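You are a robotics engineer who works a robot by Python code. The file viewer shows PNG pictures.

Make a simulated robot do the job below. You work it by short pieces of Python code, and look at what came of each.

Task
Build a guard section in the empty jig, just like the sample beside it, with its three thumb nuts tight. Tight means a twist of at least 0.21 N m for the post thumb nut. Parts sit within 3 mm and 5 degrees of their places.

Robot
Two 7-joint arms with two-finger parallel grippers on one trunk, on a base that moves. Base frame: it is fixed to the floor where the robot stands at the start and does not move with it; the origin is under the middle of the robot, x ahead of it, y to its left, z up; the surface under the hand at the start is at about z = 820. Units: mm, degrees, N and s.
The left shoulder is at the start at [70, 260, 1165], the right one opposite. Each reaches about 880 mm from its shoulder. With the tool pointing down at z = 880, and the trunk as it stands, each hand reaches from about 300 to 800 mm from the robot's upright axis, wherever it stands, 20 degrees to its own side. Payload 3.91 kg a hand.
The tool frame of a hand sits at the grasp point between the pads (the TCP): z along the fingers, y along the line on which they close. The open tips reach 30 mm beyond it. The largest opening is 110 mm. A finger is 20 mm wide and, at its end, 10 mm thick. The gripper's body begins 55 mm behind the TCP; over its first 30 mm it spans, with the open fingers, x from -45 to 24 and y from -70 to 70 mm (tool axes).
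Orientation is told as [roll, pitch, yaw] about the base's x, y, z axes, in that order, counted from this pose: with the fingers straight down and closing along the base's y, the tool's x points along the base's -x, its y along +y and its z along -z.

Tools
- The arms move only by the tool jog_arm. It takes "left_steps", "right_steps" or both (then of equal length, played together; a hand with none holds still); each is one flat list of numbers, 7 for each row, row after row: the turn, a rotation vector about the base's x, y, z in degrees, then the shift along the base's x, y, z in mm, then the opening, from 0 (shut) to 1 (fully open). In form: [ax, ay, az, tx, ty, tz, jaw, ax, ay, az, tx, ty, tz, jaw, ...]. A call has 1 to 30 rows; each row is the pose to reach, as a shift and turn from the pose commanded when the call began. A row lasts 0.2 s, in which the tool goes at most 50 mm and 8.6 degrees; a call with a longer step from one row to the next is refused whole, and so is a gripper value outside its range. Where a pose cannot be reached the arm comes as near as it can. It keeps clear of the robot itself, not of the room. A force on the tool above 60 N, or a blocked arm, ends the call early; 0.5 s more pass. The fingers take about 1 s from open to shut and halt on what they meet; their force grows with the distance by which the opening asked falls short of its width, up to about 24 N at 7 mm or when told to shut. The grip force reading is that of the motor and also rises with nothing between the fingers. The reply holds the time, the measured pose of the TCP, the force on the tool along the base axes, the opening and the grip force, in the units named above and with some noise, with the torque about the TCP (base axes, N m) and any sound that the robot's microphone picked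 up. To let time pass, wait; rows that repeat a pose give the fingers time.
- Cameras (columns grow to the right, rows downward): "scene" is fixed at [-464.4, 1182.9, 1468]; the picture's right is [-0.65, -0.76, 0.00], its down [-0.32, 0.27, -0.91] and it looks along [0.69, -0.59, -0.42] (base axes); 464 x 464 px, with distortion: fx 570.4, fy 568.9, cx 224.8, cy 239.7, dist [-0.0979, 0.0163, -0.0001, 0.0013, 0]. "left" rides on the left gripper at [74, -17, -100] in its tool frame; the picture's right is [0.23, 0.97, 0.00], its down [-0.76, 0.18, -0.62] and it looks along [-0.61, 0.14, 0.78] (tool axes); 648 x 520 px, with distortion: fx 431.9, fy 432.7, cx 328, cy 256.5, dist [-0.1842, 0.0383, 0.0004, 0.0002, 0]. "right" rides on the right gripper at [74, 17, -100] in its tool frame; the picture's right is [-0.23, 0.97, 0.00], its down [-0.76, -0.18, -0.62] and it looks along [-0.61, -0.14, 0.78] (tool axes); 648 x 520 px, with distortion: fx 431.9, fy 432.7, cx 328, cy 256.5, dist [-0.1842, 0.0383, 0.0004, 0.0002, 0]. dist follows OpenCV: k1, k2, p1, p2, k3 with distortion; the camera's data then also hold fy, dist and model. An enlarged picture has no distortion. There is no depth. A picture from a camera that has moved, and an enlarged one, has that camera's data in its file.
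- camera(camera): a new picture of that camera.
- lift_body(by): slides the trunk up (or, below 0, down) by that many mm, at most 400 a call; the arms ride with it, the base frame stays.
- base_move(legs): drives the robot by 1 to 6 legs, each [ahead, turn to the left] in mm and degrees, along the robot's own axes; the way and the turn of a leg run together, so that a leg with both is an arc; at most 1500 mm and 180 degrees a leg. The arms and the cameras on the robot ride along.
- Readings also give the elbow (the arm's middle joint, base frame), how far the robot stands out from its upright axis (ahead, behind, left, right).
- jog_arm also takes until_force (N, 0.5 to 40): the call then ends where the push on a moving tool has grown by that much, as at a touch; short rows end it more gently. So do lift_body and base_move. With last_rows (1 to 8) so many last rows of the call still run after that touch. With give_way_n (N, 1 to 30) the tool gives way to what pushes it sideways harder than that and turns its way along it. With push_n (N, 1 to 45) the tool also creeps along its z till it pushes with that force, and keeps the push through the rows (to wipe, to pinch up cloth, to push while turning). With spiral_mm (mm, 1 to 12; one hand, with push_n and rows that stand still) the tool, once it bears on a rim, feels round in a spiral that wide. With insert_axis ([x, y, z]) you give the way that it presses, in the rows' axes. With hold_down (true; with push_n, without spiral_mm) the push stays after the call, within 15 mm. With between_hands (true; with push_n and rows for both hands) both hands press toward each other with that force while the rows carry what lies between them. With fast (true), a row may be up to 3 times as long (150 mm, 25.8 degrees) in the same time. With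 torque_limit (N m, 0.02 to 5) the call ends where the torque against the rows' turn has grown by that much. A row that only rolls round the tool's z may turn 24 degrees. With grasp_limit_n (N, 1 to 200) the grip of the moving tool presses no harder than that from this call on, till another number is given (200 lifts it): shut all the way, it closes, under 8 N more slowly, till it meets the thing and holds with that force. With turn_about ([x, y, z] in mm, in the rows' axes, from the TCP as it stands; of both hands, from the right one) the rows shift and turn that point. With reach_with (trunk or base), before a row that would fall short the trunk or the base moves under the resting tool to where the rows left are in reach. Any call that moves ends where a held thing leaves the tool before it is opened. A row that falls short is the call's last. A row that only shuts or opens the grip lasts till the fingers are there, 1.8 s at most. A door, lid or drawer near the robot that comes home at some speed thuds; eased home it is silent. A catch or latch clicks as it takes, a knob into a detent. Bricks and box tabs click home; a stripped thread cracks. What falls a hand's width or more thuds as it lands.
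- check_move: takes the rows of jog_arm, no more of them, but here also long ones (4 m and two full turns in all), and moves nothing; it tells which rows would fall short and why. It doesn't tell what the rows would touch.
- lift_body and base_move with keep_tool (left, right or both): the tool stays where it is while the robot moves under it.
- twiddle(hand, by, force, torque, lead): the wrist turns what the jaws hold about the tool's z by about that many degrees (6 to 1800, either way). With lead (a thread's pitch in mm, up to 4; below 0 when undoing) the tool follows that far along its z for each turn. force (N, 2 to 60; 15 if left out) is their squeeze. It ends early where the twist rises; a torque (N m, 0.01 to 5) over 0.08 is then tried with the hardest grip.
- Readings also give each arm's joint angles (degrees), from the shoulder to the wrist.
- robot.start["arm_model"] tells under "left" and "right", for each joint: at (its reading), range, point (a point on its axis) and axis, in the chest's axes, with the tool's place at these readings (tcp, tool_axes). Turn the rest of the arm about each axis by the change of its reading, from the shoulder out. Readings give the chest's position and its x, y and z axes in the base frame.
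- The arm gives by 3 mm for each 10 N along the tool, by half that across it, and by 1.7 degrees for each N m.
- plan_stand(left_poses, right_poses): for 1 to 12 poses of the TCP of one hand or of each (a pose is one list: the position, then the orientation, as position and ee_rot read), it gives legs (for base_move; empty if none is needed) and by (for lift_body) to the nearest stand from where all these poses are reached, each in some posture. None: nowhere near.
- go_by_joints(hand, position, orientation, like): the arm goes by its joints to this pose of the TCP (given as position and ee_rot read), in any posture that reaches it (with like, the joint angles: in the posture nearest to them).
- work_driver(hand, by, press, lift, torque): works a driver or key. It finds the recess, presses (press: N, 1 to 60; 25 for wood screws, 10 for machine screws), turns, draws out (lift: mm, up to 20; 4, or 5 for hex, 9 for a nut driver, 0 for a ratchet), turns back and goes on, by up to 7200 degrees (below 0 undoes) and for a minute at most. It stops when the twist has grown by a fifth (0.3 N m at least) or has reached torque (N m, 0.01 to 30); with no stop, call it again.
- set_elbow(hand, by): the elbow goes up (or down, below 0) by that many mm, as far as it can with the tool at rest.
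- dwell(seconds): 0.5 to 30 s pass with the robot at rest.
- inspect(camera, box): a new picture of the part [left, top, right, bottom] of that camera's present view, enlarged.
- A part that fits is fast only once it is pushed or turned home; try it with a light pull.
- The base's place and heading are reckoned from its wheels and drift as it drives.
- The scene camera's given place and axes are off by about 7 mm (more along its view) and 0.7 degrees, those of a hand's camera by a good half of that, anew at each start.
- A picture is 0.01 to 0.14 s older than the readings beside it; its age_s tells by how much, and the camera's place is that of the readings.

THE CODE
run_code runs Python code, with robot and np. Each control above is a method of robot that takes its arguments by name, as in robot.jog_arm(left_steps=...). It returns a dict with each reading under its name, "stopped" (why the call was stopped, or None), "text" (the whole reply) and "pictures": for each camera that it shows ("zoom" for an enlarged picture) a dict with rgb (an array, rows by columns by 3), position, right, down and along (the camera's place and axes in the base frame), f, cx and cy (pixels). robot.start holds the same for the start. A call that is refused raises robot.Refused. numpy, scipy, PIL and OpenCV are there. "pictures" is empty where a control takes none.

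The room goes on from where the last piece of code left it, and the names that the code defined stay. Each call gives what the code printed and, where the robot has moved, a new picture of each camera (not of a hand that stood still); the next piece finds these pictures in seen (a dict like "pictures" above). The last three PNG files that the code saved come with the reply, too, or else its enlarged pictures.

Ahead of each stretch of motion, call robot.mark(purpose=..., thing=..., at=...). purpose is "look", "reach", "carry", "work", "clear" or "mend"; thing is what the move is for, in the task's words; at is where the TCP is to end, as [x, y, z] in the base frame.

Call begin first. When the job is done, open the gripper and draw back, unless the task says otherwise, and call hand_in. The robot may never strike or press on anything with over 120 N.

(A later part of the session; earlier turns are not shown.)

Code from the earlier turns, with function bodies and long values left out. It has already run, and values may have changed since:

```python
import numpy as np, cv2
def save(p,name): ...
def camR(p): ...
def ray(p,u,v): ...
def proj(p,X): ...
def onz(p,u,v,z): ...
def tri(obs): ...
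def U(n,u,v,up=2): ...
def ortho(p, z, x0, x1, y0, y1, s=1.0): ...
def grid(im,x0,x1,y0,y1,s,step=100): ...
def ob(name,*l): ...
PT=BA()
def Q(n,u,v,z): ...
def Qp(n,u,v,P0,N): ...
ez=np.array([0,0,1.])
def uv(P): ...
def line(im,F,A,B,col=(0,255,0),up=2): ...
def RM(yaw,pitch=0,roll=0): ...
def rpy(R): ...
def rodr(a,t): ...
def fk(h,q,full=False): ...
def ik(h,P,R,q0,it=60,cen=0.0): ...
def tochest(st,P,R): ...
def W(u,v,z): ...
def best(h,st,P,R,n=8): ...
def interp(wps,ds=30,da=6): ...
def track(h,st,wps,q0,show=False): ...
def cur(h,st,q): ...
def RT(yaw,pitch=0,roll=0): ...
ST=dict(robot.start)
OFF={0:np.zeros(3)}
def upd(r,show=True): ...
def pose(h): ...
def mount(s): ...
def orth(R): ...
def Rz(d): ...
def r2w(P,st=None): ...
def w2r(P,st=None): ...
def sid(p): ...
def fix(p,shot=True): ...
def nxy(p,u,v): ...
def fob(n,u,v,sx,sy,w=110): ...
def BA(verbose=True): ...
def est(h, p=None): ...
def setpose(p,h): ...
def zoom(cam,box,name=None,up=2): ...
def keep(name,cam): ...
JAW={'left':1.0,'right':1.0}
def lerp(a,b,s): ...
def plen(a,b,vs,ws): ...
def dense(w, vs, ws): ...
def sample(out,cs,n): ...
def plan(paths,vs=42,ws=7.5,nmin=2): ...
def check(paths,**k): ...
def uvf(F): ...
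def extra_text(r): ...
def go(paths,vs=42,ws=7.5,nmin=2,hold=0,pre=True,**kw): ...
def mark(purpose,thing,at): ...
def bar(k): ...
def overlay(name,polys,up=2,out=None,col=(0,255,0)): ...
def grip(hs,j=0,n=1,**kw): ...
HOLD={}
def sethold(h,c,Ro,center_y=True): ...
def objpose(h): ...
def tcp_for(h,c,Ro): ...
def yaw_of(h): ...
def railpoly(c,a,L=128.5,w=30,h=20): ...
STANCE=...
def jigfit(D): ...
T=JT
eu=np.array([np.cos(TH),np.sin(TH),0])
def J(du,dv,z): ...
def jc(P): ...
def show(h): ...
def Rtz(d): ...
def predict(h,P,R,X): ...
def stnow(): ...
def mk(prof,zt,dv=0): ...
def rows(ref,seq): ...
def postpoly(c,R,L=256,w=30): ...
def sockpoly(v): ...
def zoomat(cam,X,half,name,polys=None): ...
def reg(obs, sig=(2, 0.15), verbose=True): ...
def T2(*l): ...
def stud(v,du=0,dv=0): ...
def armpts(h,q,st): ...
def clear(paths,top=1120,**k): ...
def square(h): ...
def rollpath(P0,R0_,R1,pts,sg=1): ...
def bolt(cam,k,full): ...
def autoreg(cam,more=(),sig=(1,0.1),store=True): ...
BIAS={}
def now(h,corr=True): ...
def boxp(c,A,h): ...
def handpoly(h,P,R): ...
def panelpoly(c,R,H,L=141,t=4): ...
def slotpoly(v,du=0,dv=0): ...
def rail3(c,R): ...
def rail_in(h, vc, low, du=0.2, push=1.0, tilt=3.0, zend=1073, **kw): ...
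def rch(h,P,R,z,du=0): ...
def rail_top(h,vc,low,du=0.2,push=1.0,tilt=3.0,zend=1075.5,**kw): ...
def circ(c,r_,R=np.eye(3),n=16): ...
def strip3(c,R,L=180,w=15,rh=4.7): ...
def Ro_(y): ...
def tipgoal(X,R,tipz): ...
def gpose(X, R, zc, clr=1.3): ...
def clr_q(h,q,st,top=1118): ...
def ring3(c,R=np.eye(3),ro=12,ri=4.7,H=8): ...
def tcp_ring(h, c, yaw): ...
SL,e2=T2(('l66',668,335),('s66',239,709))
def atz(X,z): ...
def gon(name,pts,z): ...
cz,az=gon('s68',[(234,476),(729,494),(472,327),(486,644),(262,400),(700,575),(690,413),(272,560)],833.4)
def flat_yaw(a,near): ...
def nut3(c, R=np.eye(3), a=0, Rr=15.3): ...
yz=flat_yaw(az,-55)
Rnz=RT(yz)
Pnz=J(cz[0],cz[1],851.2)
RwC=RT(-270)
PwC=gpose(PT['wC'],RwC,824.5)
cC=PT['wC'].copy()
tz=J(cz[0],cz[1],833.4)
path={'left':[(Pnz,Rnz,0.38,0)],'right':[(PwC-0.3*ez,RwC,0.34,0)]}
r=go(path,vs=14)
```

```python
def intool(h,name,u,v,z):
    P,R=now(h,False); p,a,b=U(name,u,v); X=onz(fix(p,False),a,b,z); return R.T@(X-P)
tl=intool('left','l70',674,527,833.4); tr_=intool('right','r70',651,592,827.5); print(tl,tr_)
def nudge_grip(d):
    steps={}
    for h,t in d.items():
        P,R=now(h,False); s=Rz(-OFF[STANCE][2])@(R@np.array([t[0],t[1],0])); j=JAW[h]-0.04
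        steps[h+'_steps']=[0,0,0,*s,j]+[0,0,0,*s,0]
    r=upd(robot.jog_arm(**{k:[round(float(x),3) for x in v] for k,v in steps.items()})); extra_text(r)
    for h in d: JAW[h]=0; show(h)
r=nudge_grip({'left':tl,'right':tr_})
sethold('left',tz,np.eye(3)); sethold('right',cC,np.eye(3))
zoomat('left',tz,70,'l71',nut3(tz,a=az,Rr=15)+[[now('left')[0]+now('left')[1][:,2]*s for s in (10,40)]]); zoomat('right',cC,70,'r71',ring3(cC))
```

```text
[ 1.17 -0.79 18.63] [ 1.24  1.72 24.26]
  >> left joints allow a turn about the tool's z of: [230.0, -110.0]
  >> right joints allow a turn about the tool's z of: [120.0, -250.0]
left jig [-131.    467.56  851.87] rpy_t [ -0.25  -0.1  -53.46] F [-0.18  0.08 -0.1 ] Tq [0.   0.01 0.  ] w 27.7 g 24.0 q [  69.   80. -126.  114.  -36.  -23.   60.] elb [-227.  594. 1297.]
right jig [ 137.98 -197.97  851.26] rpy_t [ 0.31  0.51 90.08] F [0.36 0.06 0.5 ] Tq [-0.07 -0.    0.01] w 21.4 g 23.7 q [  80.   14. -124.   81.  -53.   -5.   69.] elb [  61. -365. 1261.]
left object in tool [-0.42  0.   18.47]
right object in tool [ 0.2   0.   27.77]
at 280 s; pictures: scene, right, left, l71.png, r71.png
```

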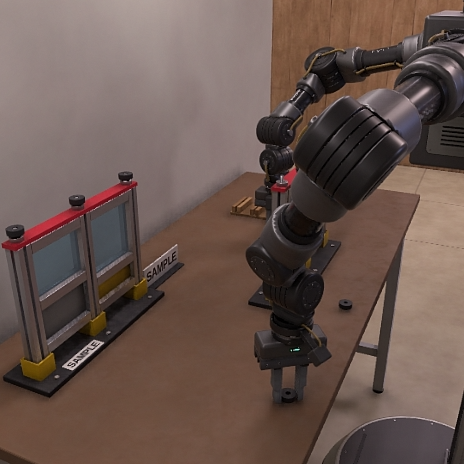

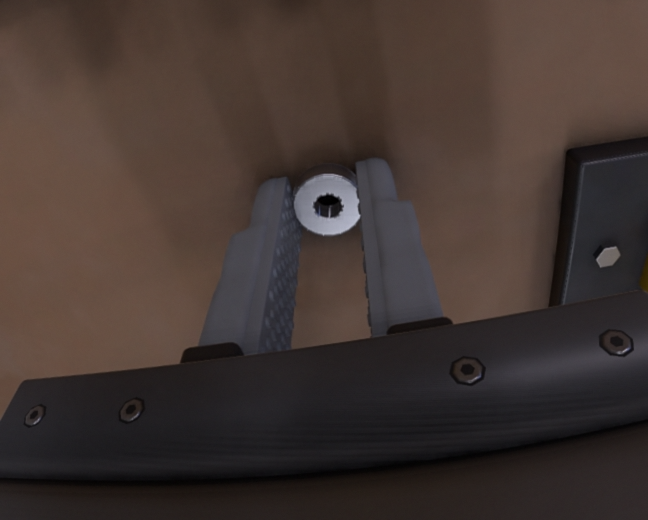

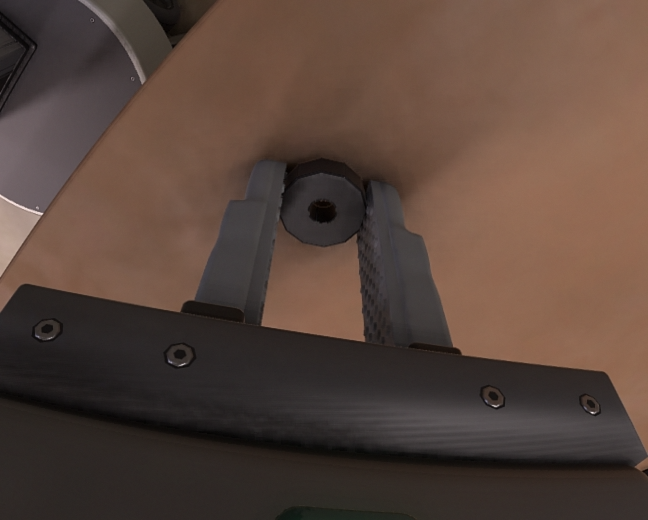

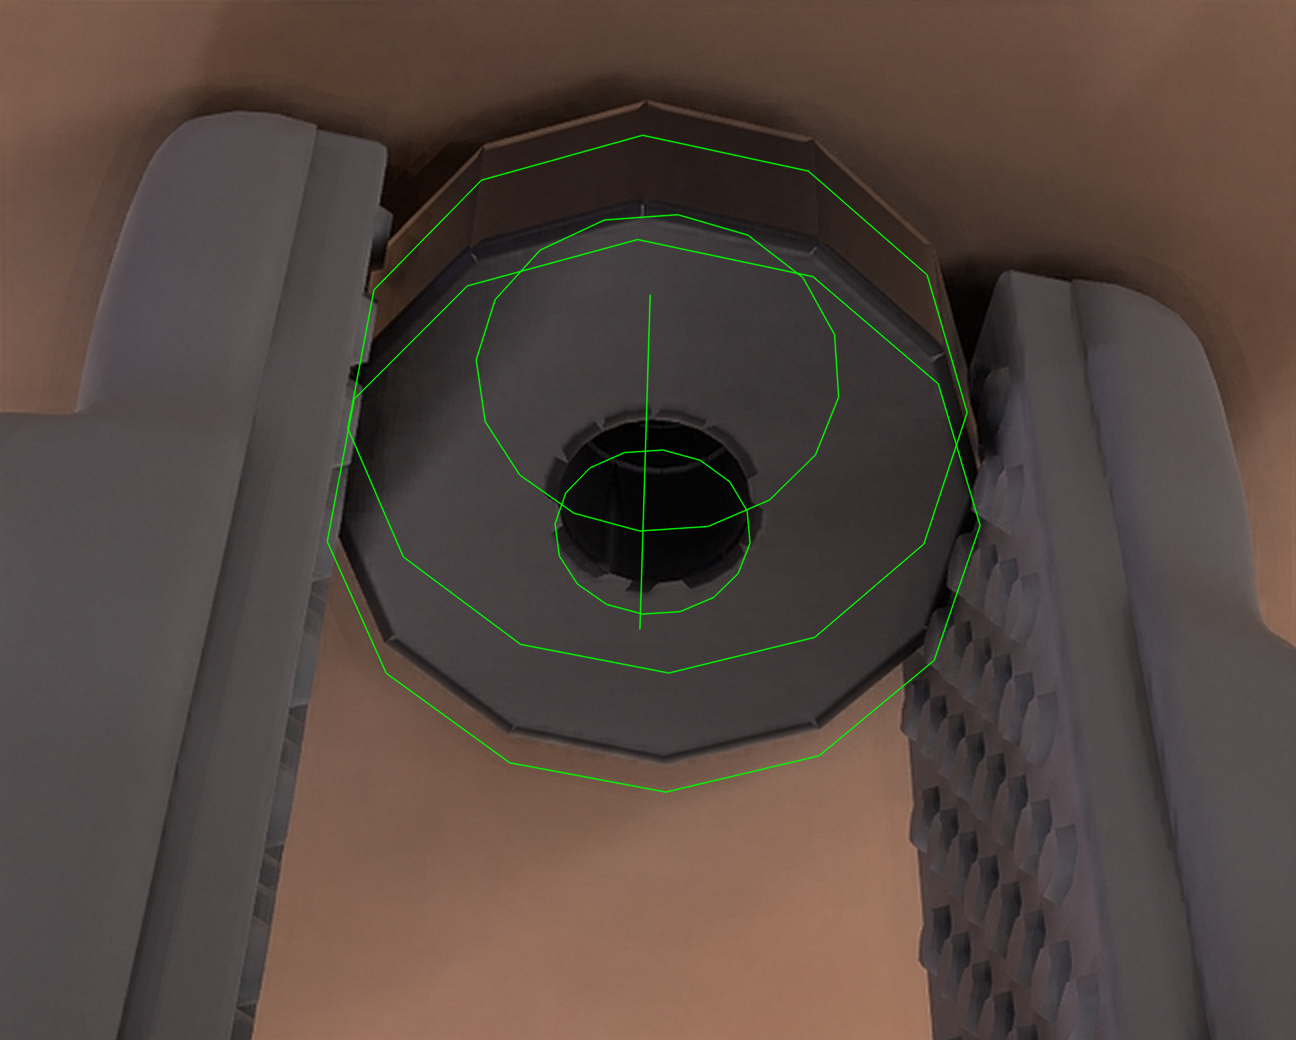

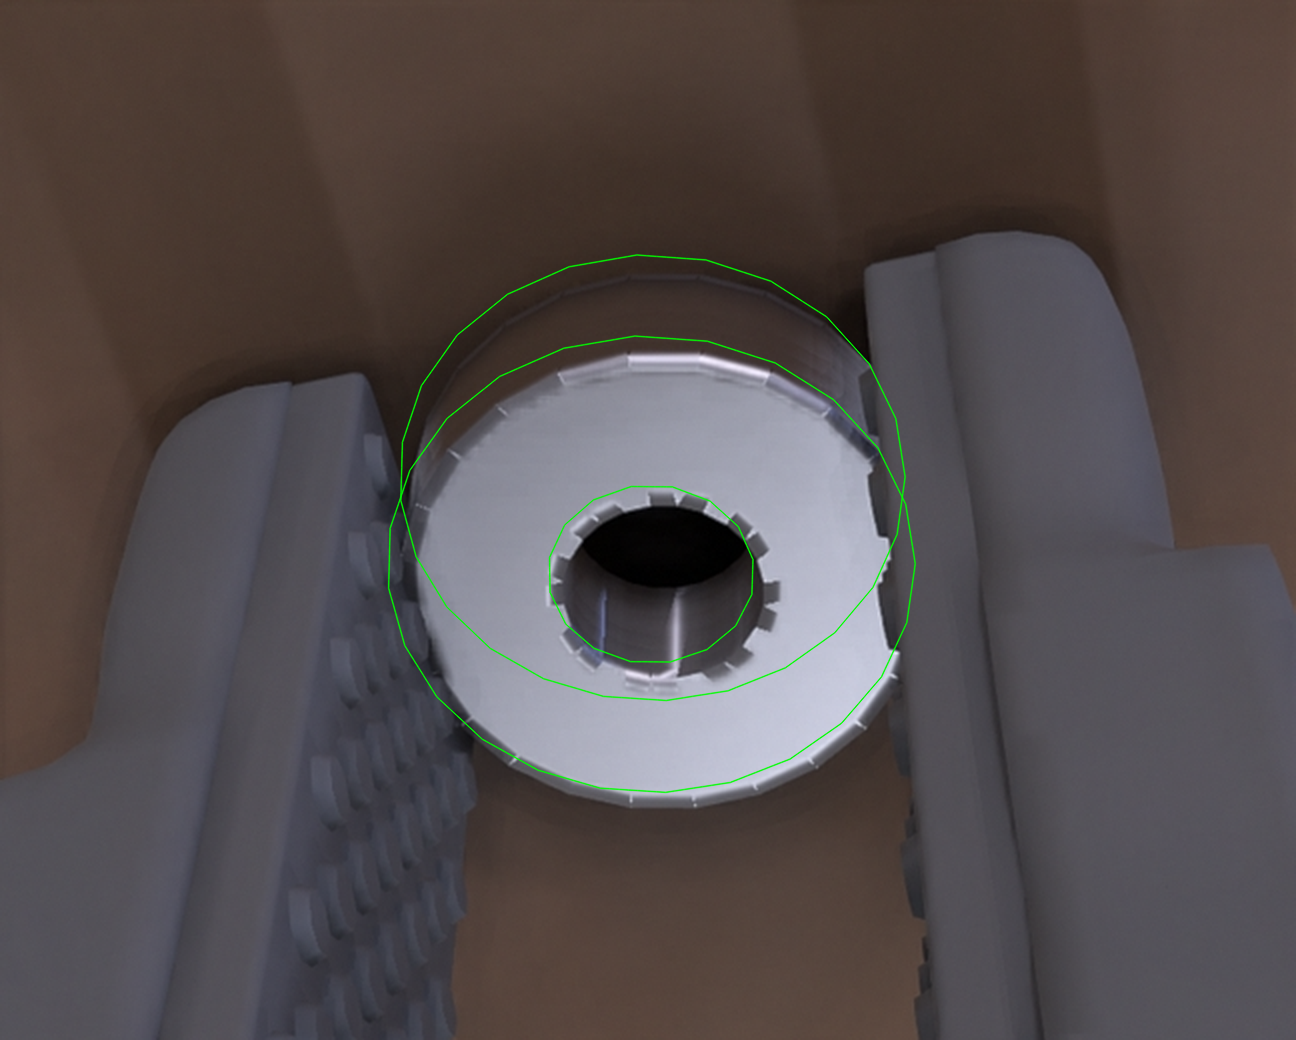

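```python
tl=intool('left','l71',655,499,833.4); tr_=intool('right','r71',663,591,827.5); print(tl,tr_)
HOLD['left']=(tl,HOLD['left'][1]); HOLD['right']=(tr_+[0,0,4],HOLD['right'][1])
PhL,RhL=tcp_ring('left',atz(SL,1168),-54); PhR,RhR=tcp_ring('right',J(0,0,1152),-270); print(jc(PhL),rpy(Rz(-T)@RhL),jc(PhR),rpy(Rz(-T)@RhR))
mark('carry','thumb nut and spacer',PhL)
r=go({h:[(now(h)[0]+22*ez,now(h)[1],0,0)] for h in('left','right')},vs=8)
if ST['left_width']>26 and ST['right_width']>20:
    path={'left':[tcp_ring('left',J(-100,450,940),-54)+(0,60),tcp_ring('left',J(5,270,1172),-54)+(0,60),(PhL,RhL,0,0)],
          'right':[tcp_ring('right',J(135,-180,950),-270)+(0,50),tcp_ring('right',J(105,-40,1160),-270)+(0,50),(PhR,RhR,0,0)]}
    clear(path,vs=32)
    r=go(path,vs=32)
    autoreg('left'); autoreg('right')
    cL,R=objpose('left'); print(jc(cL)); nutL=nut3(cL,R,az,15)
    zoomat('left',J(0,160,1146),85,'l72',nutL+circ(atz(SL,1117.8),3))
    cR,R=objpose('right'); print(jc(cR))
    zoomat('right',J(0,0,1138),75,'r72',ring3(cR,R)+circ(J(0,0,1117.8),3))
    zoomat('scene',J(0,80,1135),30,'s72',nutL+ring3(cR,R)+circ(atz(SL,1117.8),3)+circ(J(0,0,1117.8),3))
```

```text
[ 0.97 -0.22 18.31] [-0.99  0.02 23.98]
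[   0.92  160.18 1186.31] [ -0.25  -0.1  -54.  ] [   0.17   -0.73 1179.99] [ 0.31  0.51 90.  ]
5 rows: every row is in reach
  >> left joints allow a turn about the tool's z of: [230.0, -110.0]
  >> right joints allow a turn about the tool's z of: [110.0, -250.0]
left jig [-131.    467.42  873.38] rpy_t [ -0.22  -0.09 -53.51] F [-0.45 -0.01  0.7 ] Tq [-0.    0.01  0.  ] w 27.7 g 24.0 q [  72.   82. -124.  117.  -42.  -23.   61.] elb [-241.  595. 1306.]
right jig [ 137.72 -198.25  873.34] rpy_t [ 0.29  0.5  90.1 ] F [0.58 0.06 0.2 ] Tq [-0.03  0.03 -0.01] w 21.6 g 24.1 q [  82.   15. -123.   85.  -55.   -5.   70.] elb [  61. -373. 1278.]
  left clearance (161, 'ring', 'row', 17, 'post', np.int64(150)) ik err 0.0 q end [ 123.   30. -110.  138.  -67.   17.  143.] J5 [ -21.  168. 1450.]
  right clearance (76, 'J6', 'row', 1, 'post', np.int64(-165)) ik err 0.0 q end [ 119.   -6. -102.  112.  -65.   21.  120.] J5 [ -23.  -12. 1442.]
18 rows: every row is in reach
  >> left joints allow a turn about the tool's z of: [310.0, -30.0]
  >> right joints allow a turn about the tool's z of: [50.0, -300.0]
left jig [   1.19  158.82 1187.73] rpy_t [ -0.14  -0.18 -53.94] F [-0.38  0.61 -0.2 ] Tq [ 0.02 -0.04  0.02] w 27.7 g 23.0 q [ 123.   30. -109.  138.  -68.   18.  143.] elb [ -15.  390. 1524.]
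right jig [  -0.99   -1.35 1178.85] rpy_t [-0.01  0.26 90.06] F [ 0.56  0.73 -0.3 ] Tq [-0.01  0.03 -0.02] w 21.6 g 23.8 q [ 117.   -6. -100.  113.  -68.   20.  120.] elb [  27. -227. 1514.]
  bolt bRn 64 [-0.91  0.5 ]
  bolt bMn 64 [-0.95  0.24]
reg left shift uvz [0.53 0.03 0.24] rot [-0.05  0.01  0.  ] rms 0.04
  bolt bMn 66 [0.19 0.27]
  bolt bLn 62 [-0.02  0.95]
reg right shift uvz [-0.14  0.09 -0.87] rot [ 0.04 -0.02  0.02] rms 0.12
[   1.07  159.4  1169.71]
[  -1.13   -0.49 1149.94]
at 285 s; pictures: scene, right, left, l72.png, r72.png, s72.png
```

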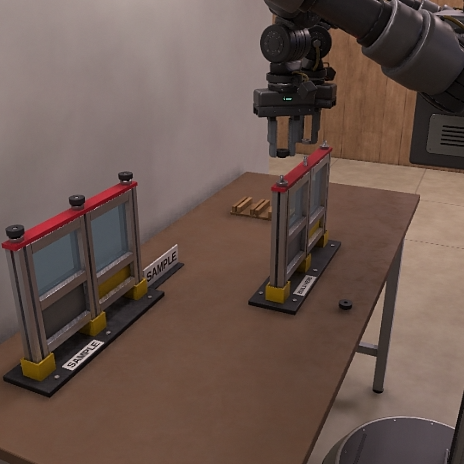

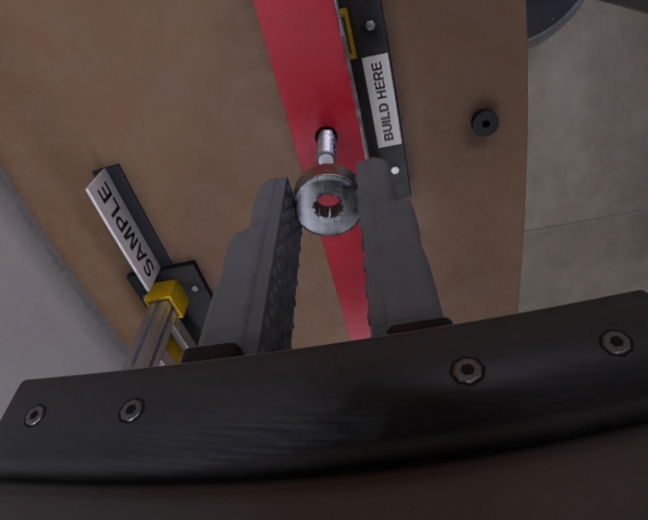

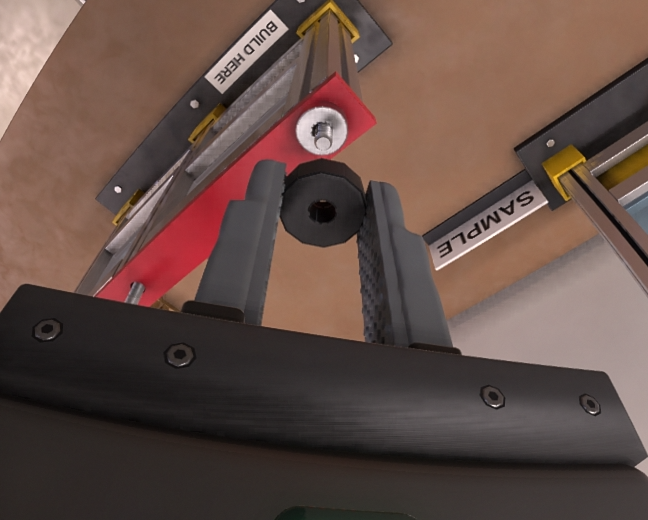

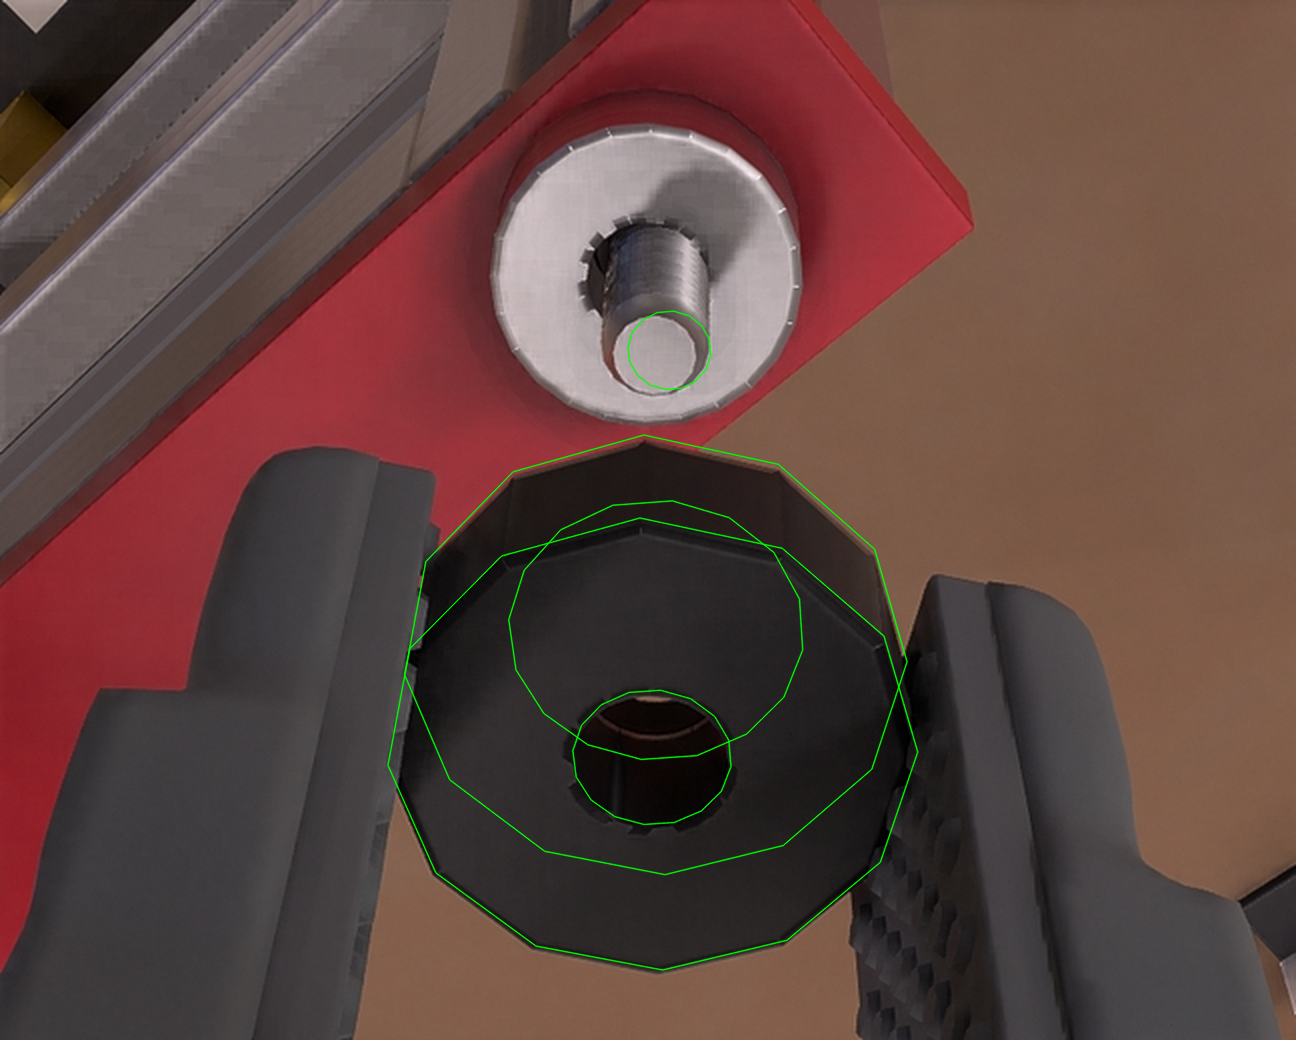

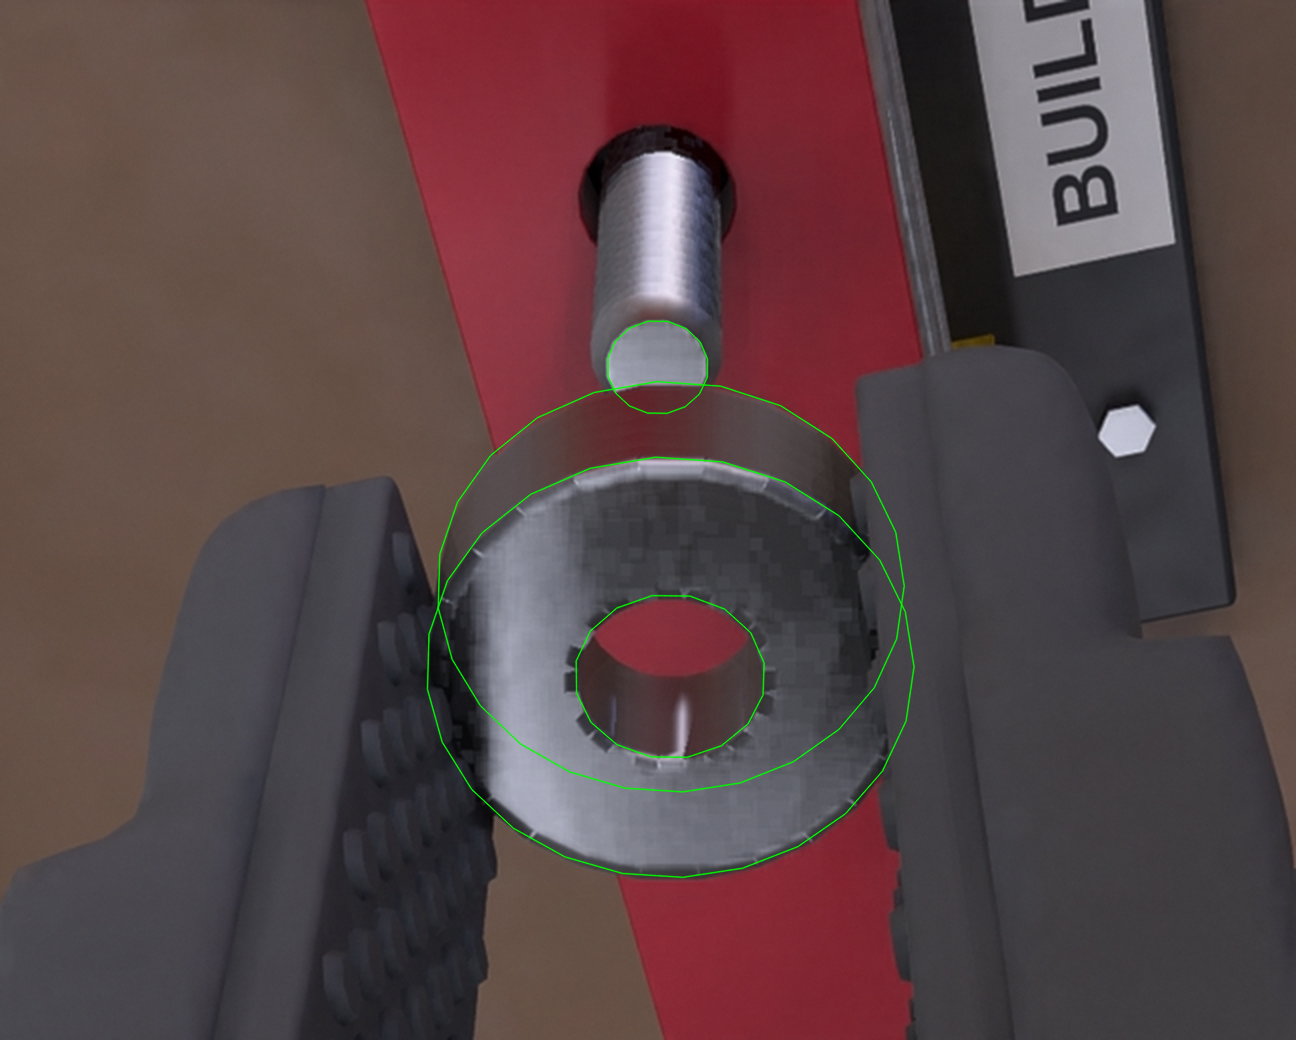

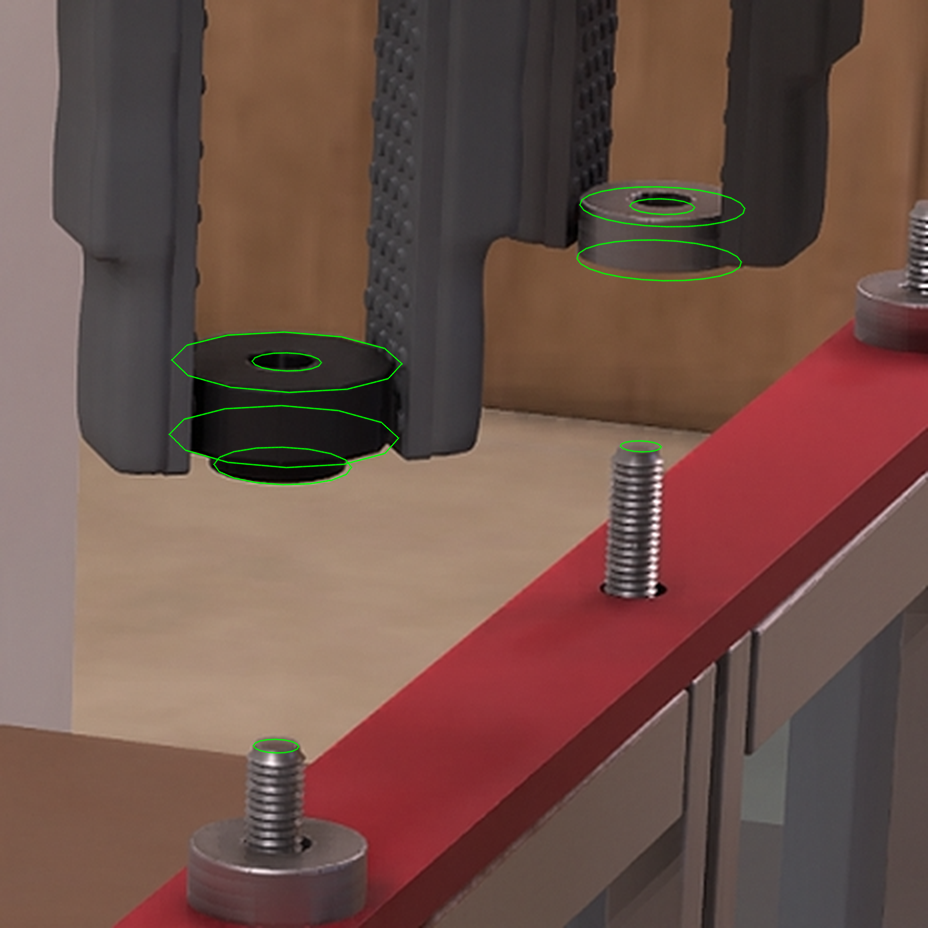

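```python
XR,e3=T2(('r72',670,678),('s72',662,200)); SM,e4=T2(('r72',657,367),('s72',641,446))
XL,e1=T2(('l72',650,760),('s72',283,361)); SL2,e2=T2(('l72',654,356),('s72',277,746))
print(jc(XR),e3,jc(SM),e4,jc(XL),e1,jc(SL2),e2, jc(Q('l72',654,356,1117.8)))
sethold('right',XR-4*ez,objpose('right')[1],False)
path={'right':[tcp_ring('right',atz(SM,1132),-270)+(0,3),tcp_ring('right',atz(SM,1099.6),-270)+(0,0)]}
mark('work','spacer',path['right'][-1][0])
r=go(path,vs=3.5,ws=1.5,until_force=4); print(r['stopped'])
c,R=objpose('right'); print(jc(c))
zoomat('scene',J(0,80,1120),30,'s73',ring3(J(0,0,1100)))
```

```text
[  -1.16   -0.9  1154.72] [0.13, 0.13] [  -0.04   -0.03 1117.79] [0.05, 0.05] [   1.38  159.22 1169.6 ] [0.21, 0.21] [   0.12  159.57 1117.34] [0.22, 0.22] [  -0.25  159.67 1117.8 ]
right object in tool [-0.58  0.04 27.2 ]
17 rows: every row is in reach
  >> right joints allow a turn about the tool's z of: [50.0, -300.0]
right jig [   0.23   -0.12 1128.11] rpy_t [ 0.49  0.55 89.97] F [ 0.59 -0.38 -0.6 ] Tq [ 0.01 -0.   -0.01] w 21.6 g 24.3 q [ 112.   -7. -104.  112.  -67.   14.  119.] elb [  43. -219. 1479.]
None
[  -0.04    0.2  1100.91]
at 289 s; pictures: scene, right, s73.png
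```

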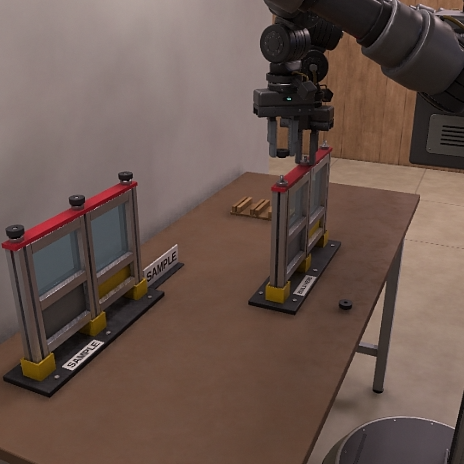

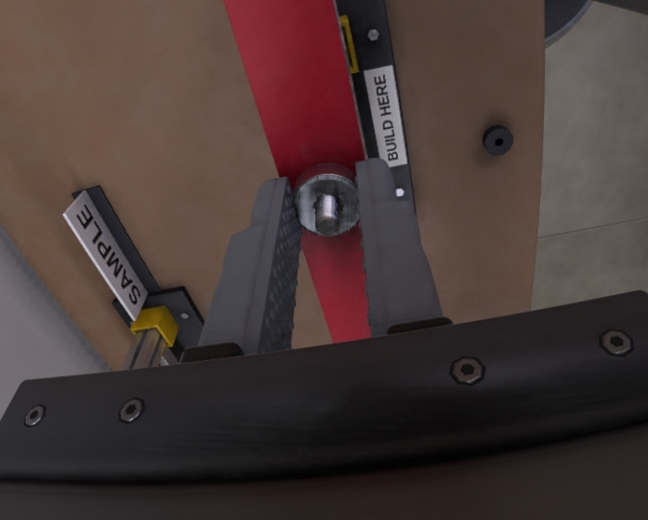

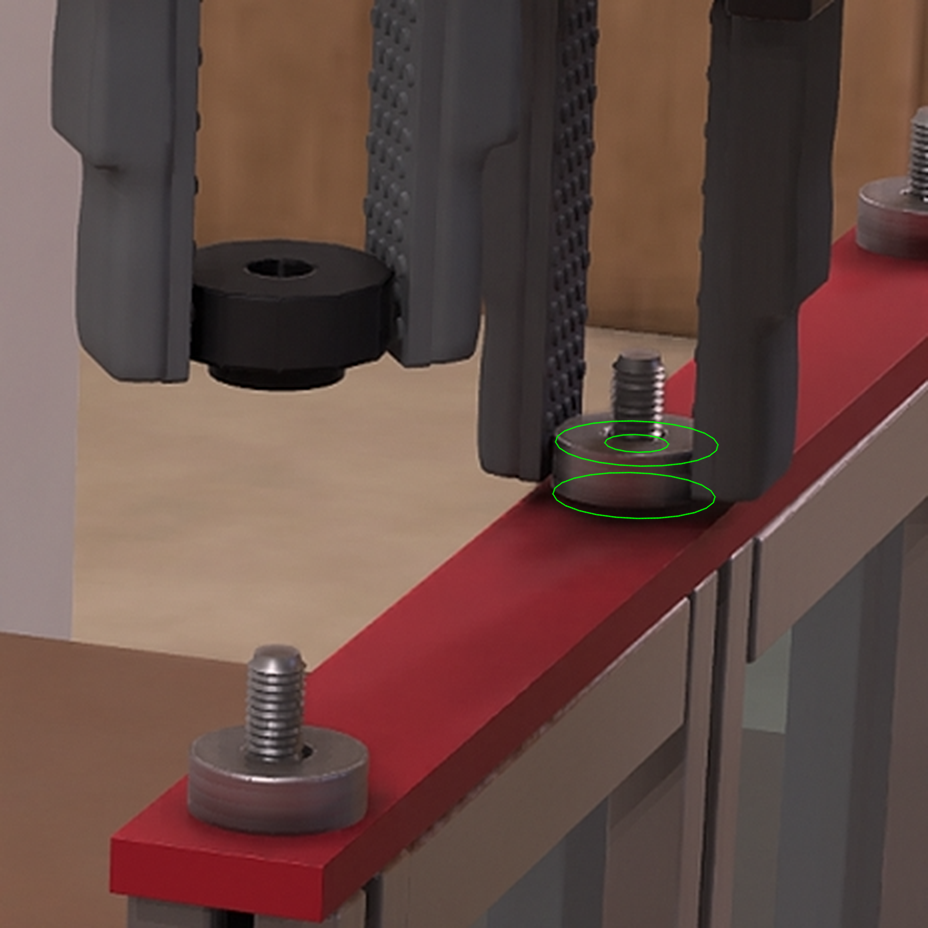

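```python
P,R=now('right'); a=jc(P)
mark('clear','spacer',P+45*ez)
r=grip('right',0.38)
tB=PT['nB'].copy(); tB[2]=833.4; PnB=atz(tB,851.5); RnB=RT(-175)
path={'right':[(J(a[0],a[1],1175),RT(-270),0.38,22),(J(55,-200,1185),RT(-225),0.42,70),(PnB+200*ez+J(15,-20,0)-J(0,0,0),RnB,0.46,70),(PnB+50*ez,RnB,0.46,0)]}
clear(path,vs=38)
mark('reach','right thumb nut',PnB)
r=go(path,vs=38)
autoreg('right')
zoomat('right',tB,60,'r74',nut3(tB,Rr=15))
autoreg('left'); cL,R=objpose('left'); print(jc(cL)); nutL=nut3(cL,R,az,15)
zoomat('left',J(0,160,1146),85,'l74',nutL+circ(atz(SL2,1117.8),3))
zoomat('scene',J(0,160,1140),20,'s74',nutL+circ(atz(SL2,1117.8),3))
```

```text
>> right joints allow a turn about the tool's z of: [50.0, -300.0]
right jig [   0.4     0.01 1127.9 ] rpy_t [ 0.49  0.55 89.97] F [-0.05  0.13  0.7 ] Tq [ 0.   -0.02  0.01] w 41.6 g 0.1 q [ 112.   -7. -104.  112.  -66.   14.  119.] elb [  44. -220. 1480.]
  right clearance (52, 'J6', 'row', 19, 'post', np.int64(-165)) ik err 0.0 q end [  81.   34. -119.  114.  -61.  -20.  -18.] J5 [  56. -285. 1164.]
20 rows: every row is in reach
  >> right joints allow a turn about the tool's z of: [190.0, -160.0]
right jig [  28.68 -279.79  901.48] rpy_t [  -0.25   -0.35 -175.03] F [ 0.51  0.87 -1.  ] Tq [-0.   -0.01 -0.02] w 49.5 g 0.1 q [  84.   33. -124.  114.  -56.  -19.  -17.] elb [  26. -481. 1296.]
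  bolt bRf 63 [-1.    0.35]
reg right shift uvz [ 0.72 -0.04 -0.31] rot [ 0.03 -0.01  0.02] rms 0.02
  bolt bRn 63 [-0.92  0.53]
  bolt bMn 64 [-0.99  0.27]
reg left shift uvz [0.56 0.02 0.24] rot [-0.05  0.01  0.01] rms 0.04
[   1.03  159.49 1169.57]
at 294 s; pictures: scene, right, r74.png, l74.png, s74.png
```

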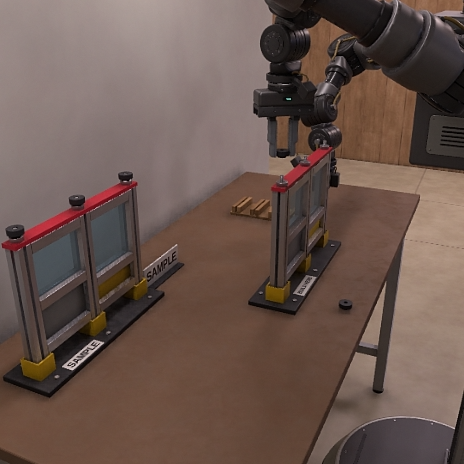

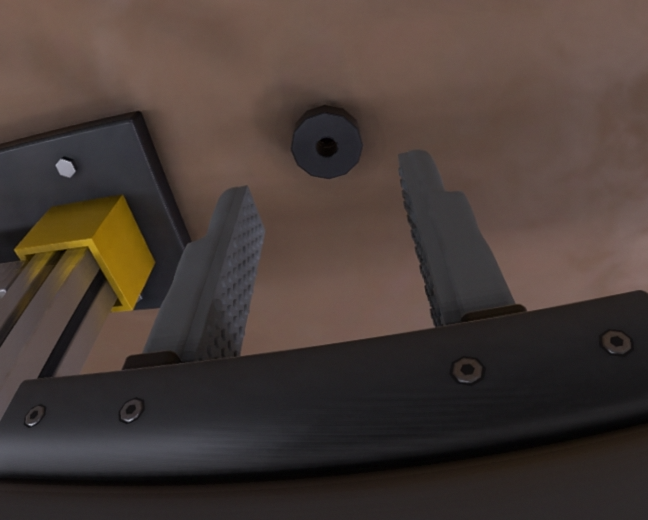

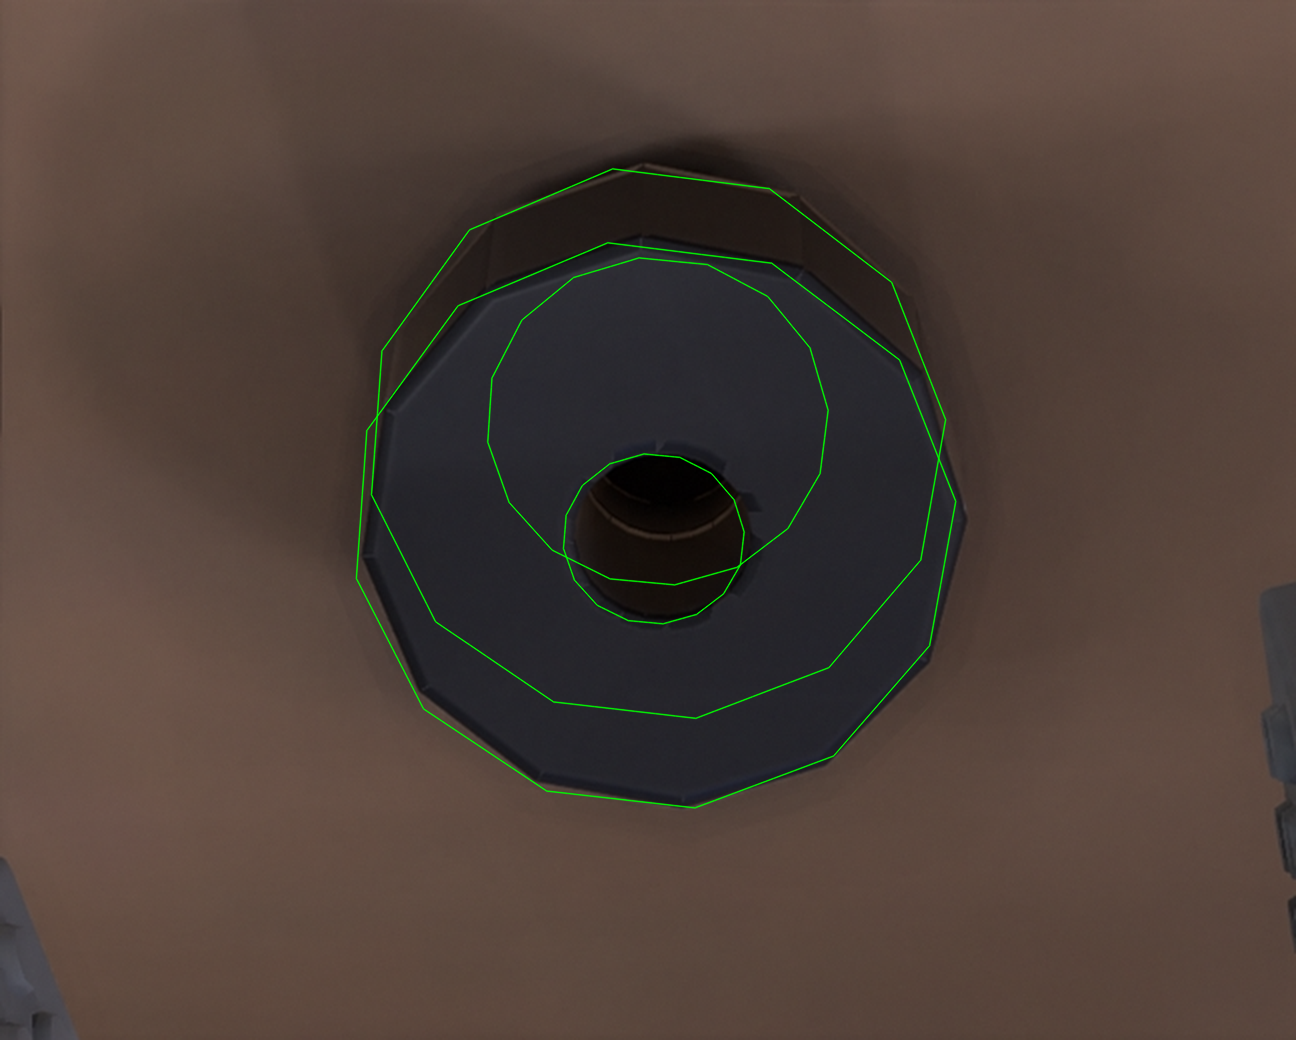

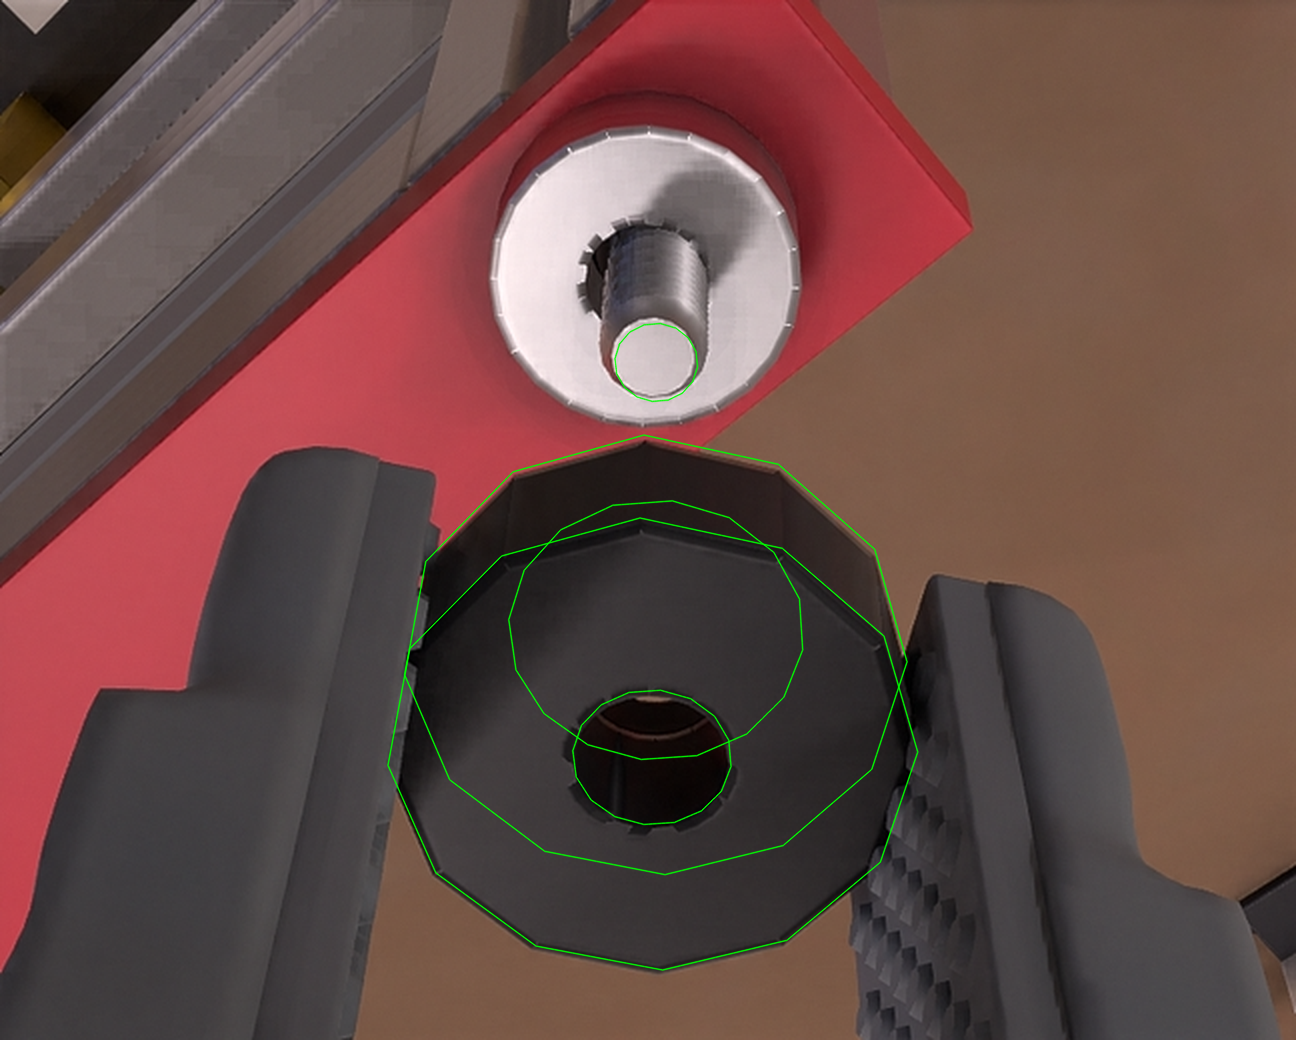

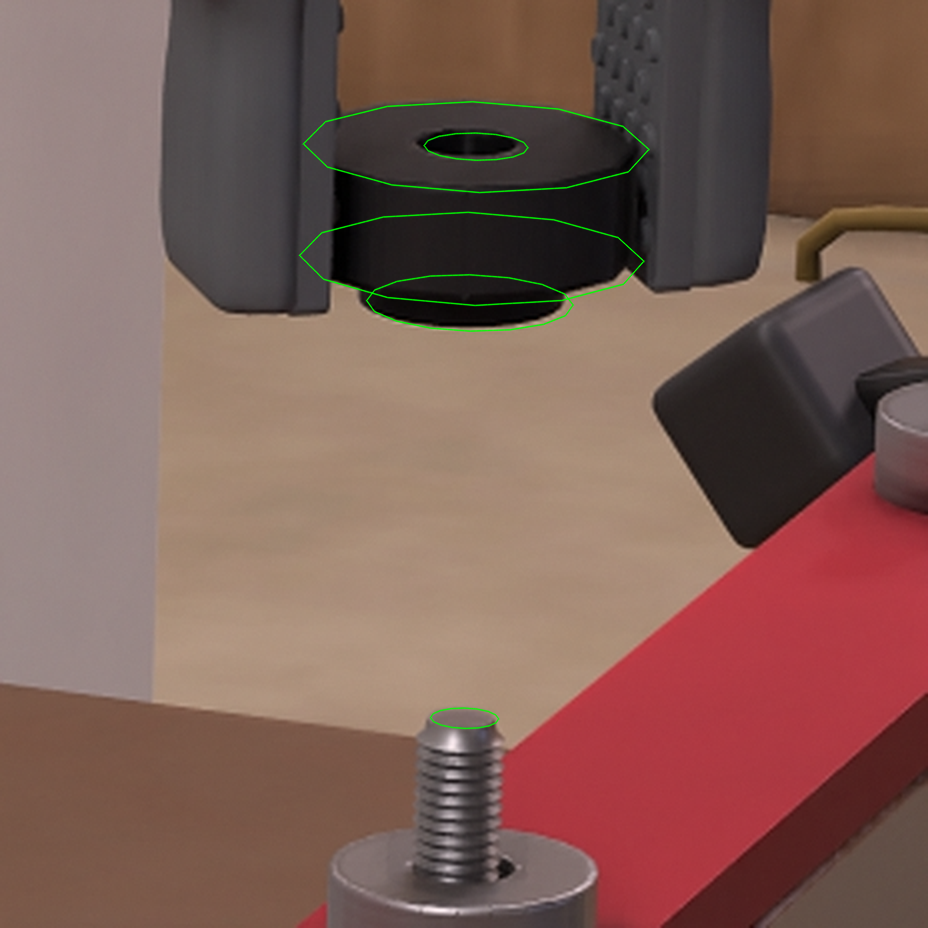

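```python
XL,e1=T2(('l74',650,760),('s74',469,144)); SL2,e2=T2(('l74',653,358),('s74',463,718)); print(jc(XL),e1,jc(SL2),e2)
sethold('left',XL,objpose('left')[1],False)
def tcp_vert(h,c,yaw): R=RT(yaw); return np.array(c,float)-R@HOLD[h][0],R
path={'left':[tcp_vert('left',atz(SL2,1143),-54)+(0,3),tcp_vert('left',atz(SL2,1124),-54)+(0,0)]}
mark('work','left thumb nut',path['left'][-1][0])
r=go(path,vs=2.6,ws=1.5,until_force=3); print(r['stopped'])
cL,R=objpose('left'); print(jc(cL)); nutL=nut3(cL,R,az,15)
zoomat('left',cL,70,'l75',nutL+circ(atz(SL2,1117.8),3))
zoomat('scene',J(0,160,1120),20,'s75',nutL+circ(atz(SL2,1117.8),3))
```

```text
[   1.38  159.36 1169.58] [0.3, 0.3] [  -0.03  159.66 1117.76] [0.21, 0.21]
left object in tool [ 0.67 -0.01 18.31]
20 rows: every row is in reach
  >> left joints allow a turn about the tool's z of: [310.0, -30.0]
left jig [   0.03  160.04 1142.2 ] rpy_t [ -0.05   0.24 -53.97] F [ 0.63 -0.07 -0.5 ] Tq [-0.01 -0.02 -0.01] w 27.8 g 24.2 q [ 117.   29. -112.  138.  -67.   10.  143.] elb [   8.  382. 1495.]
None
[  -0.43  160.63 1123.9 ]
at 299 s; pictures: scene, left, l75.png, s75.png
```

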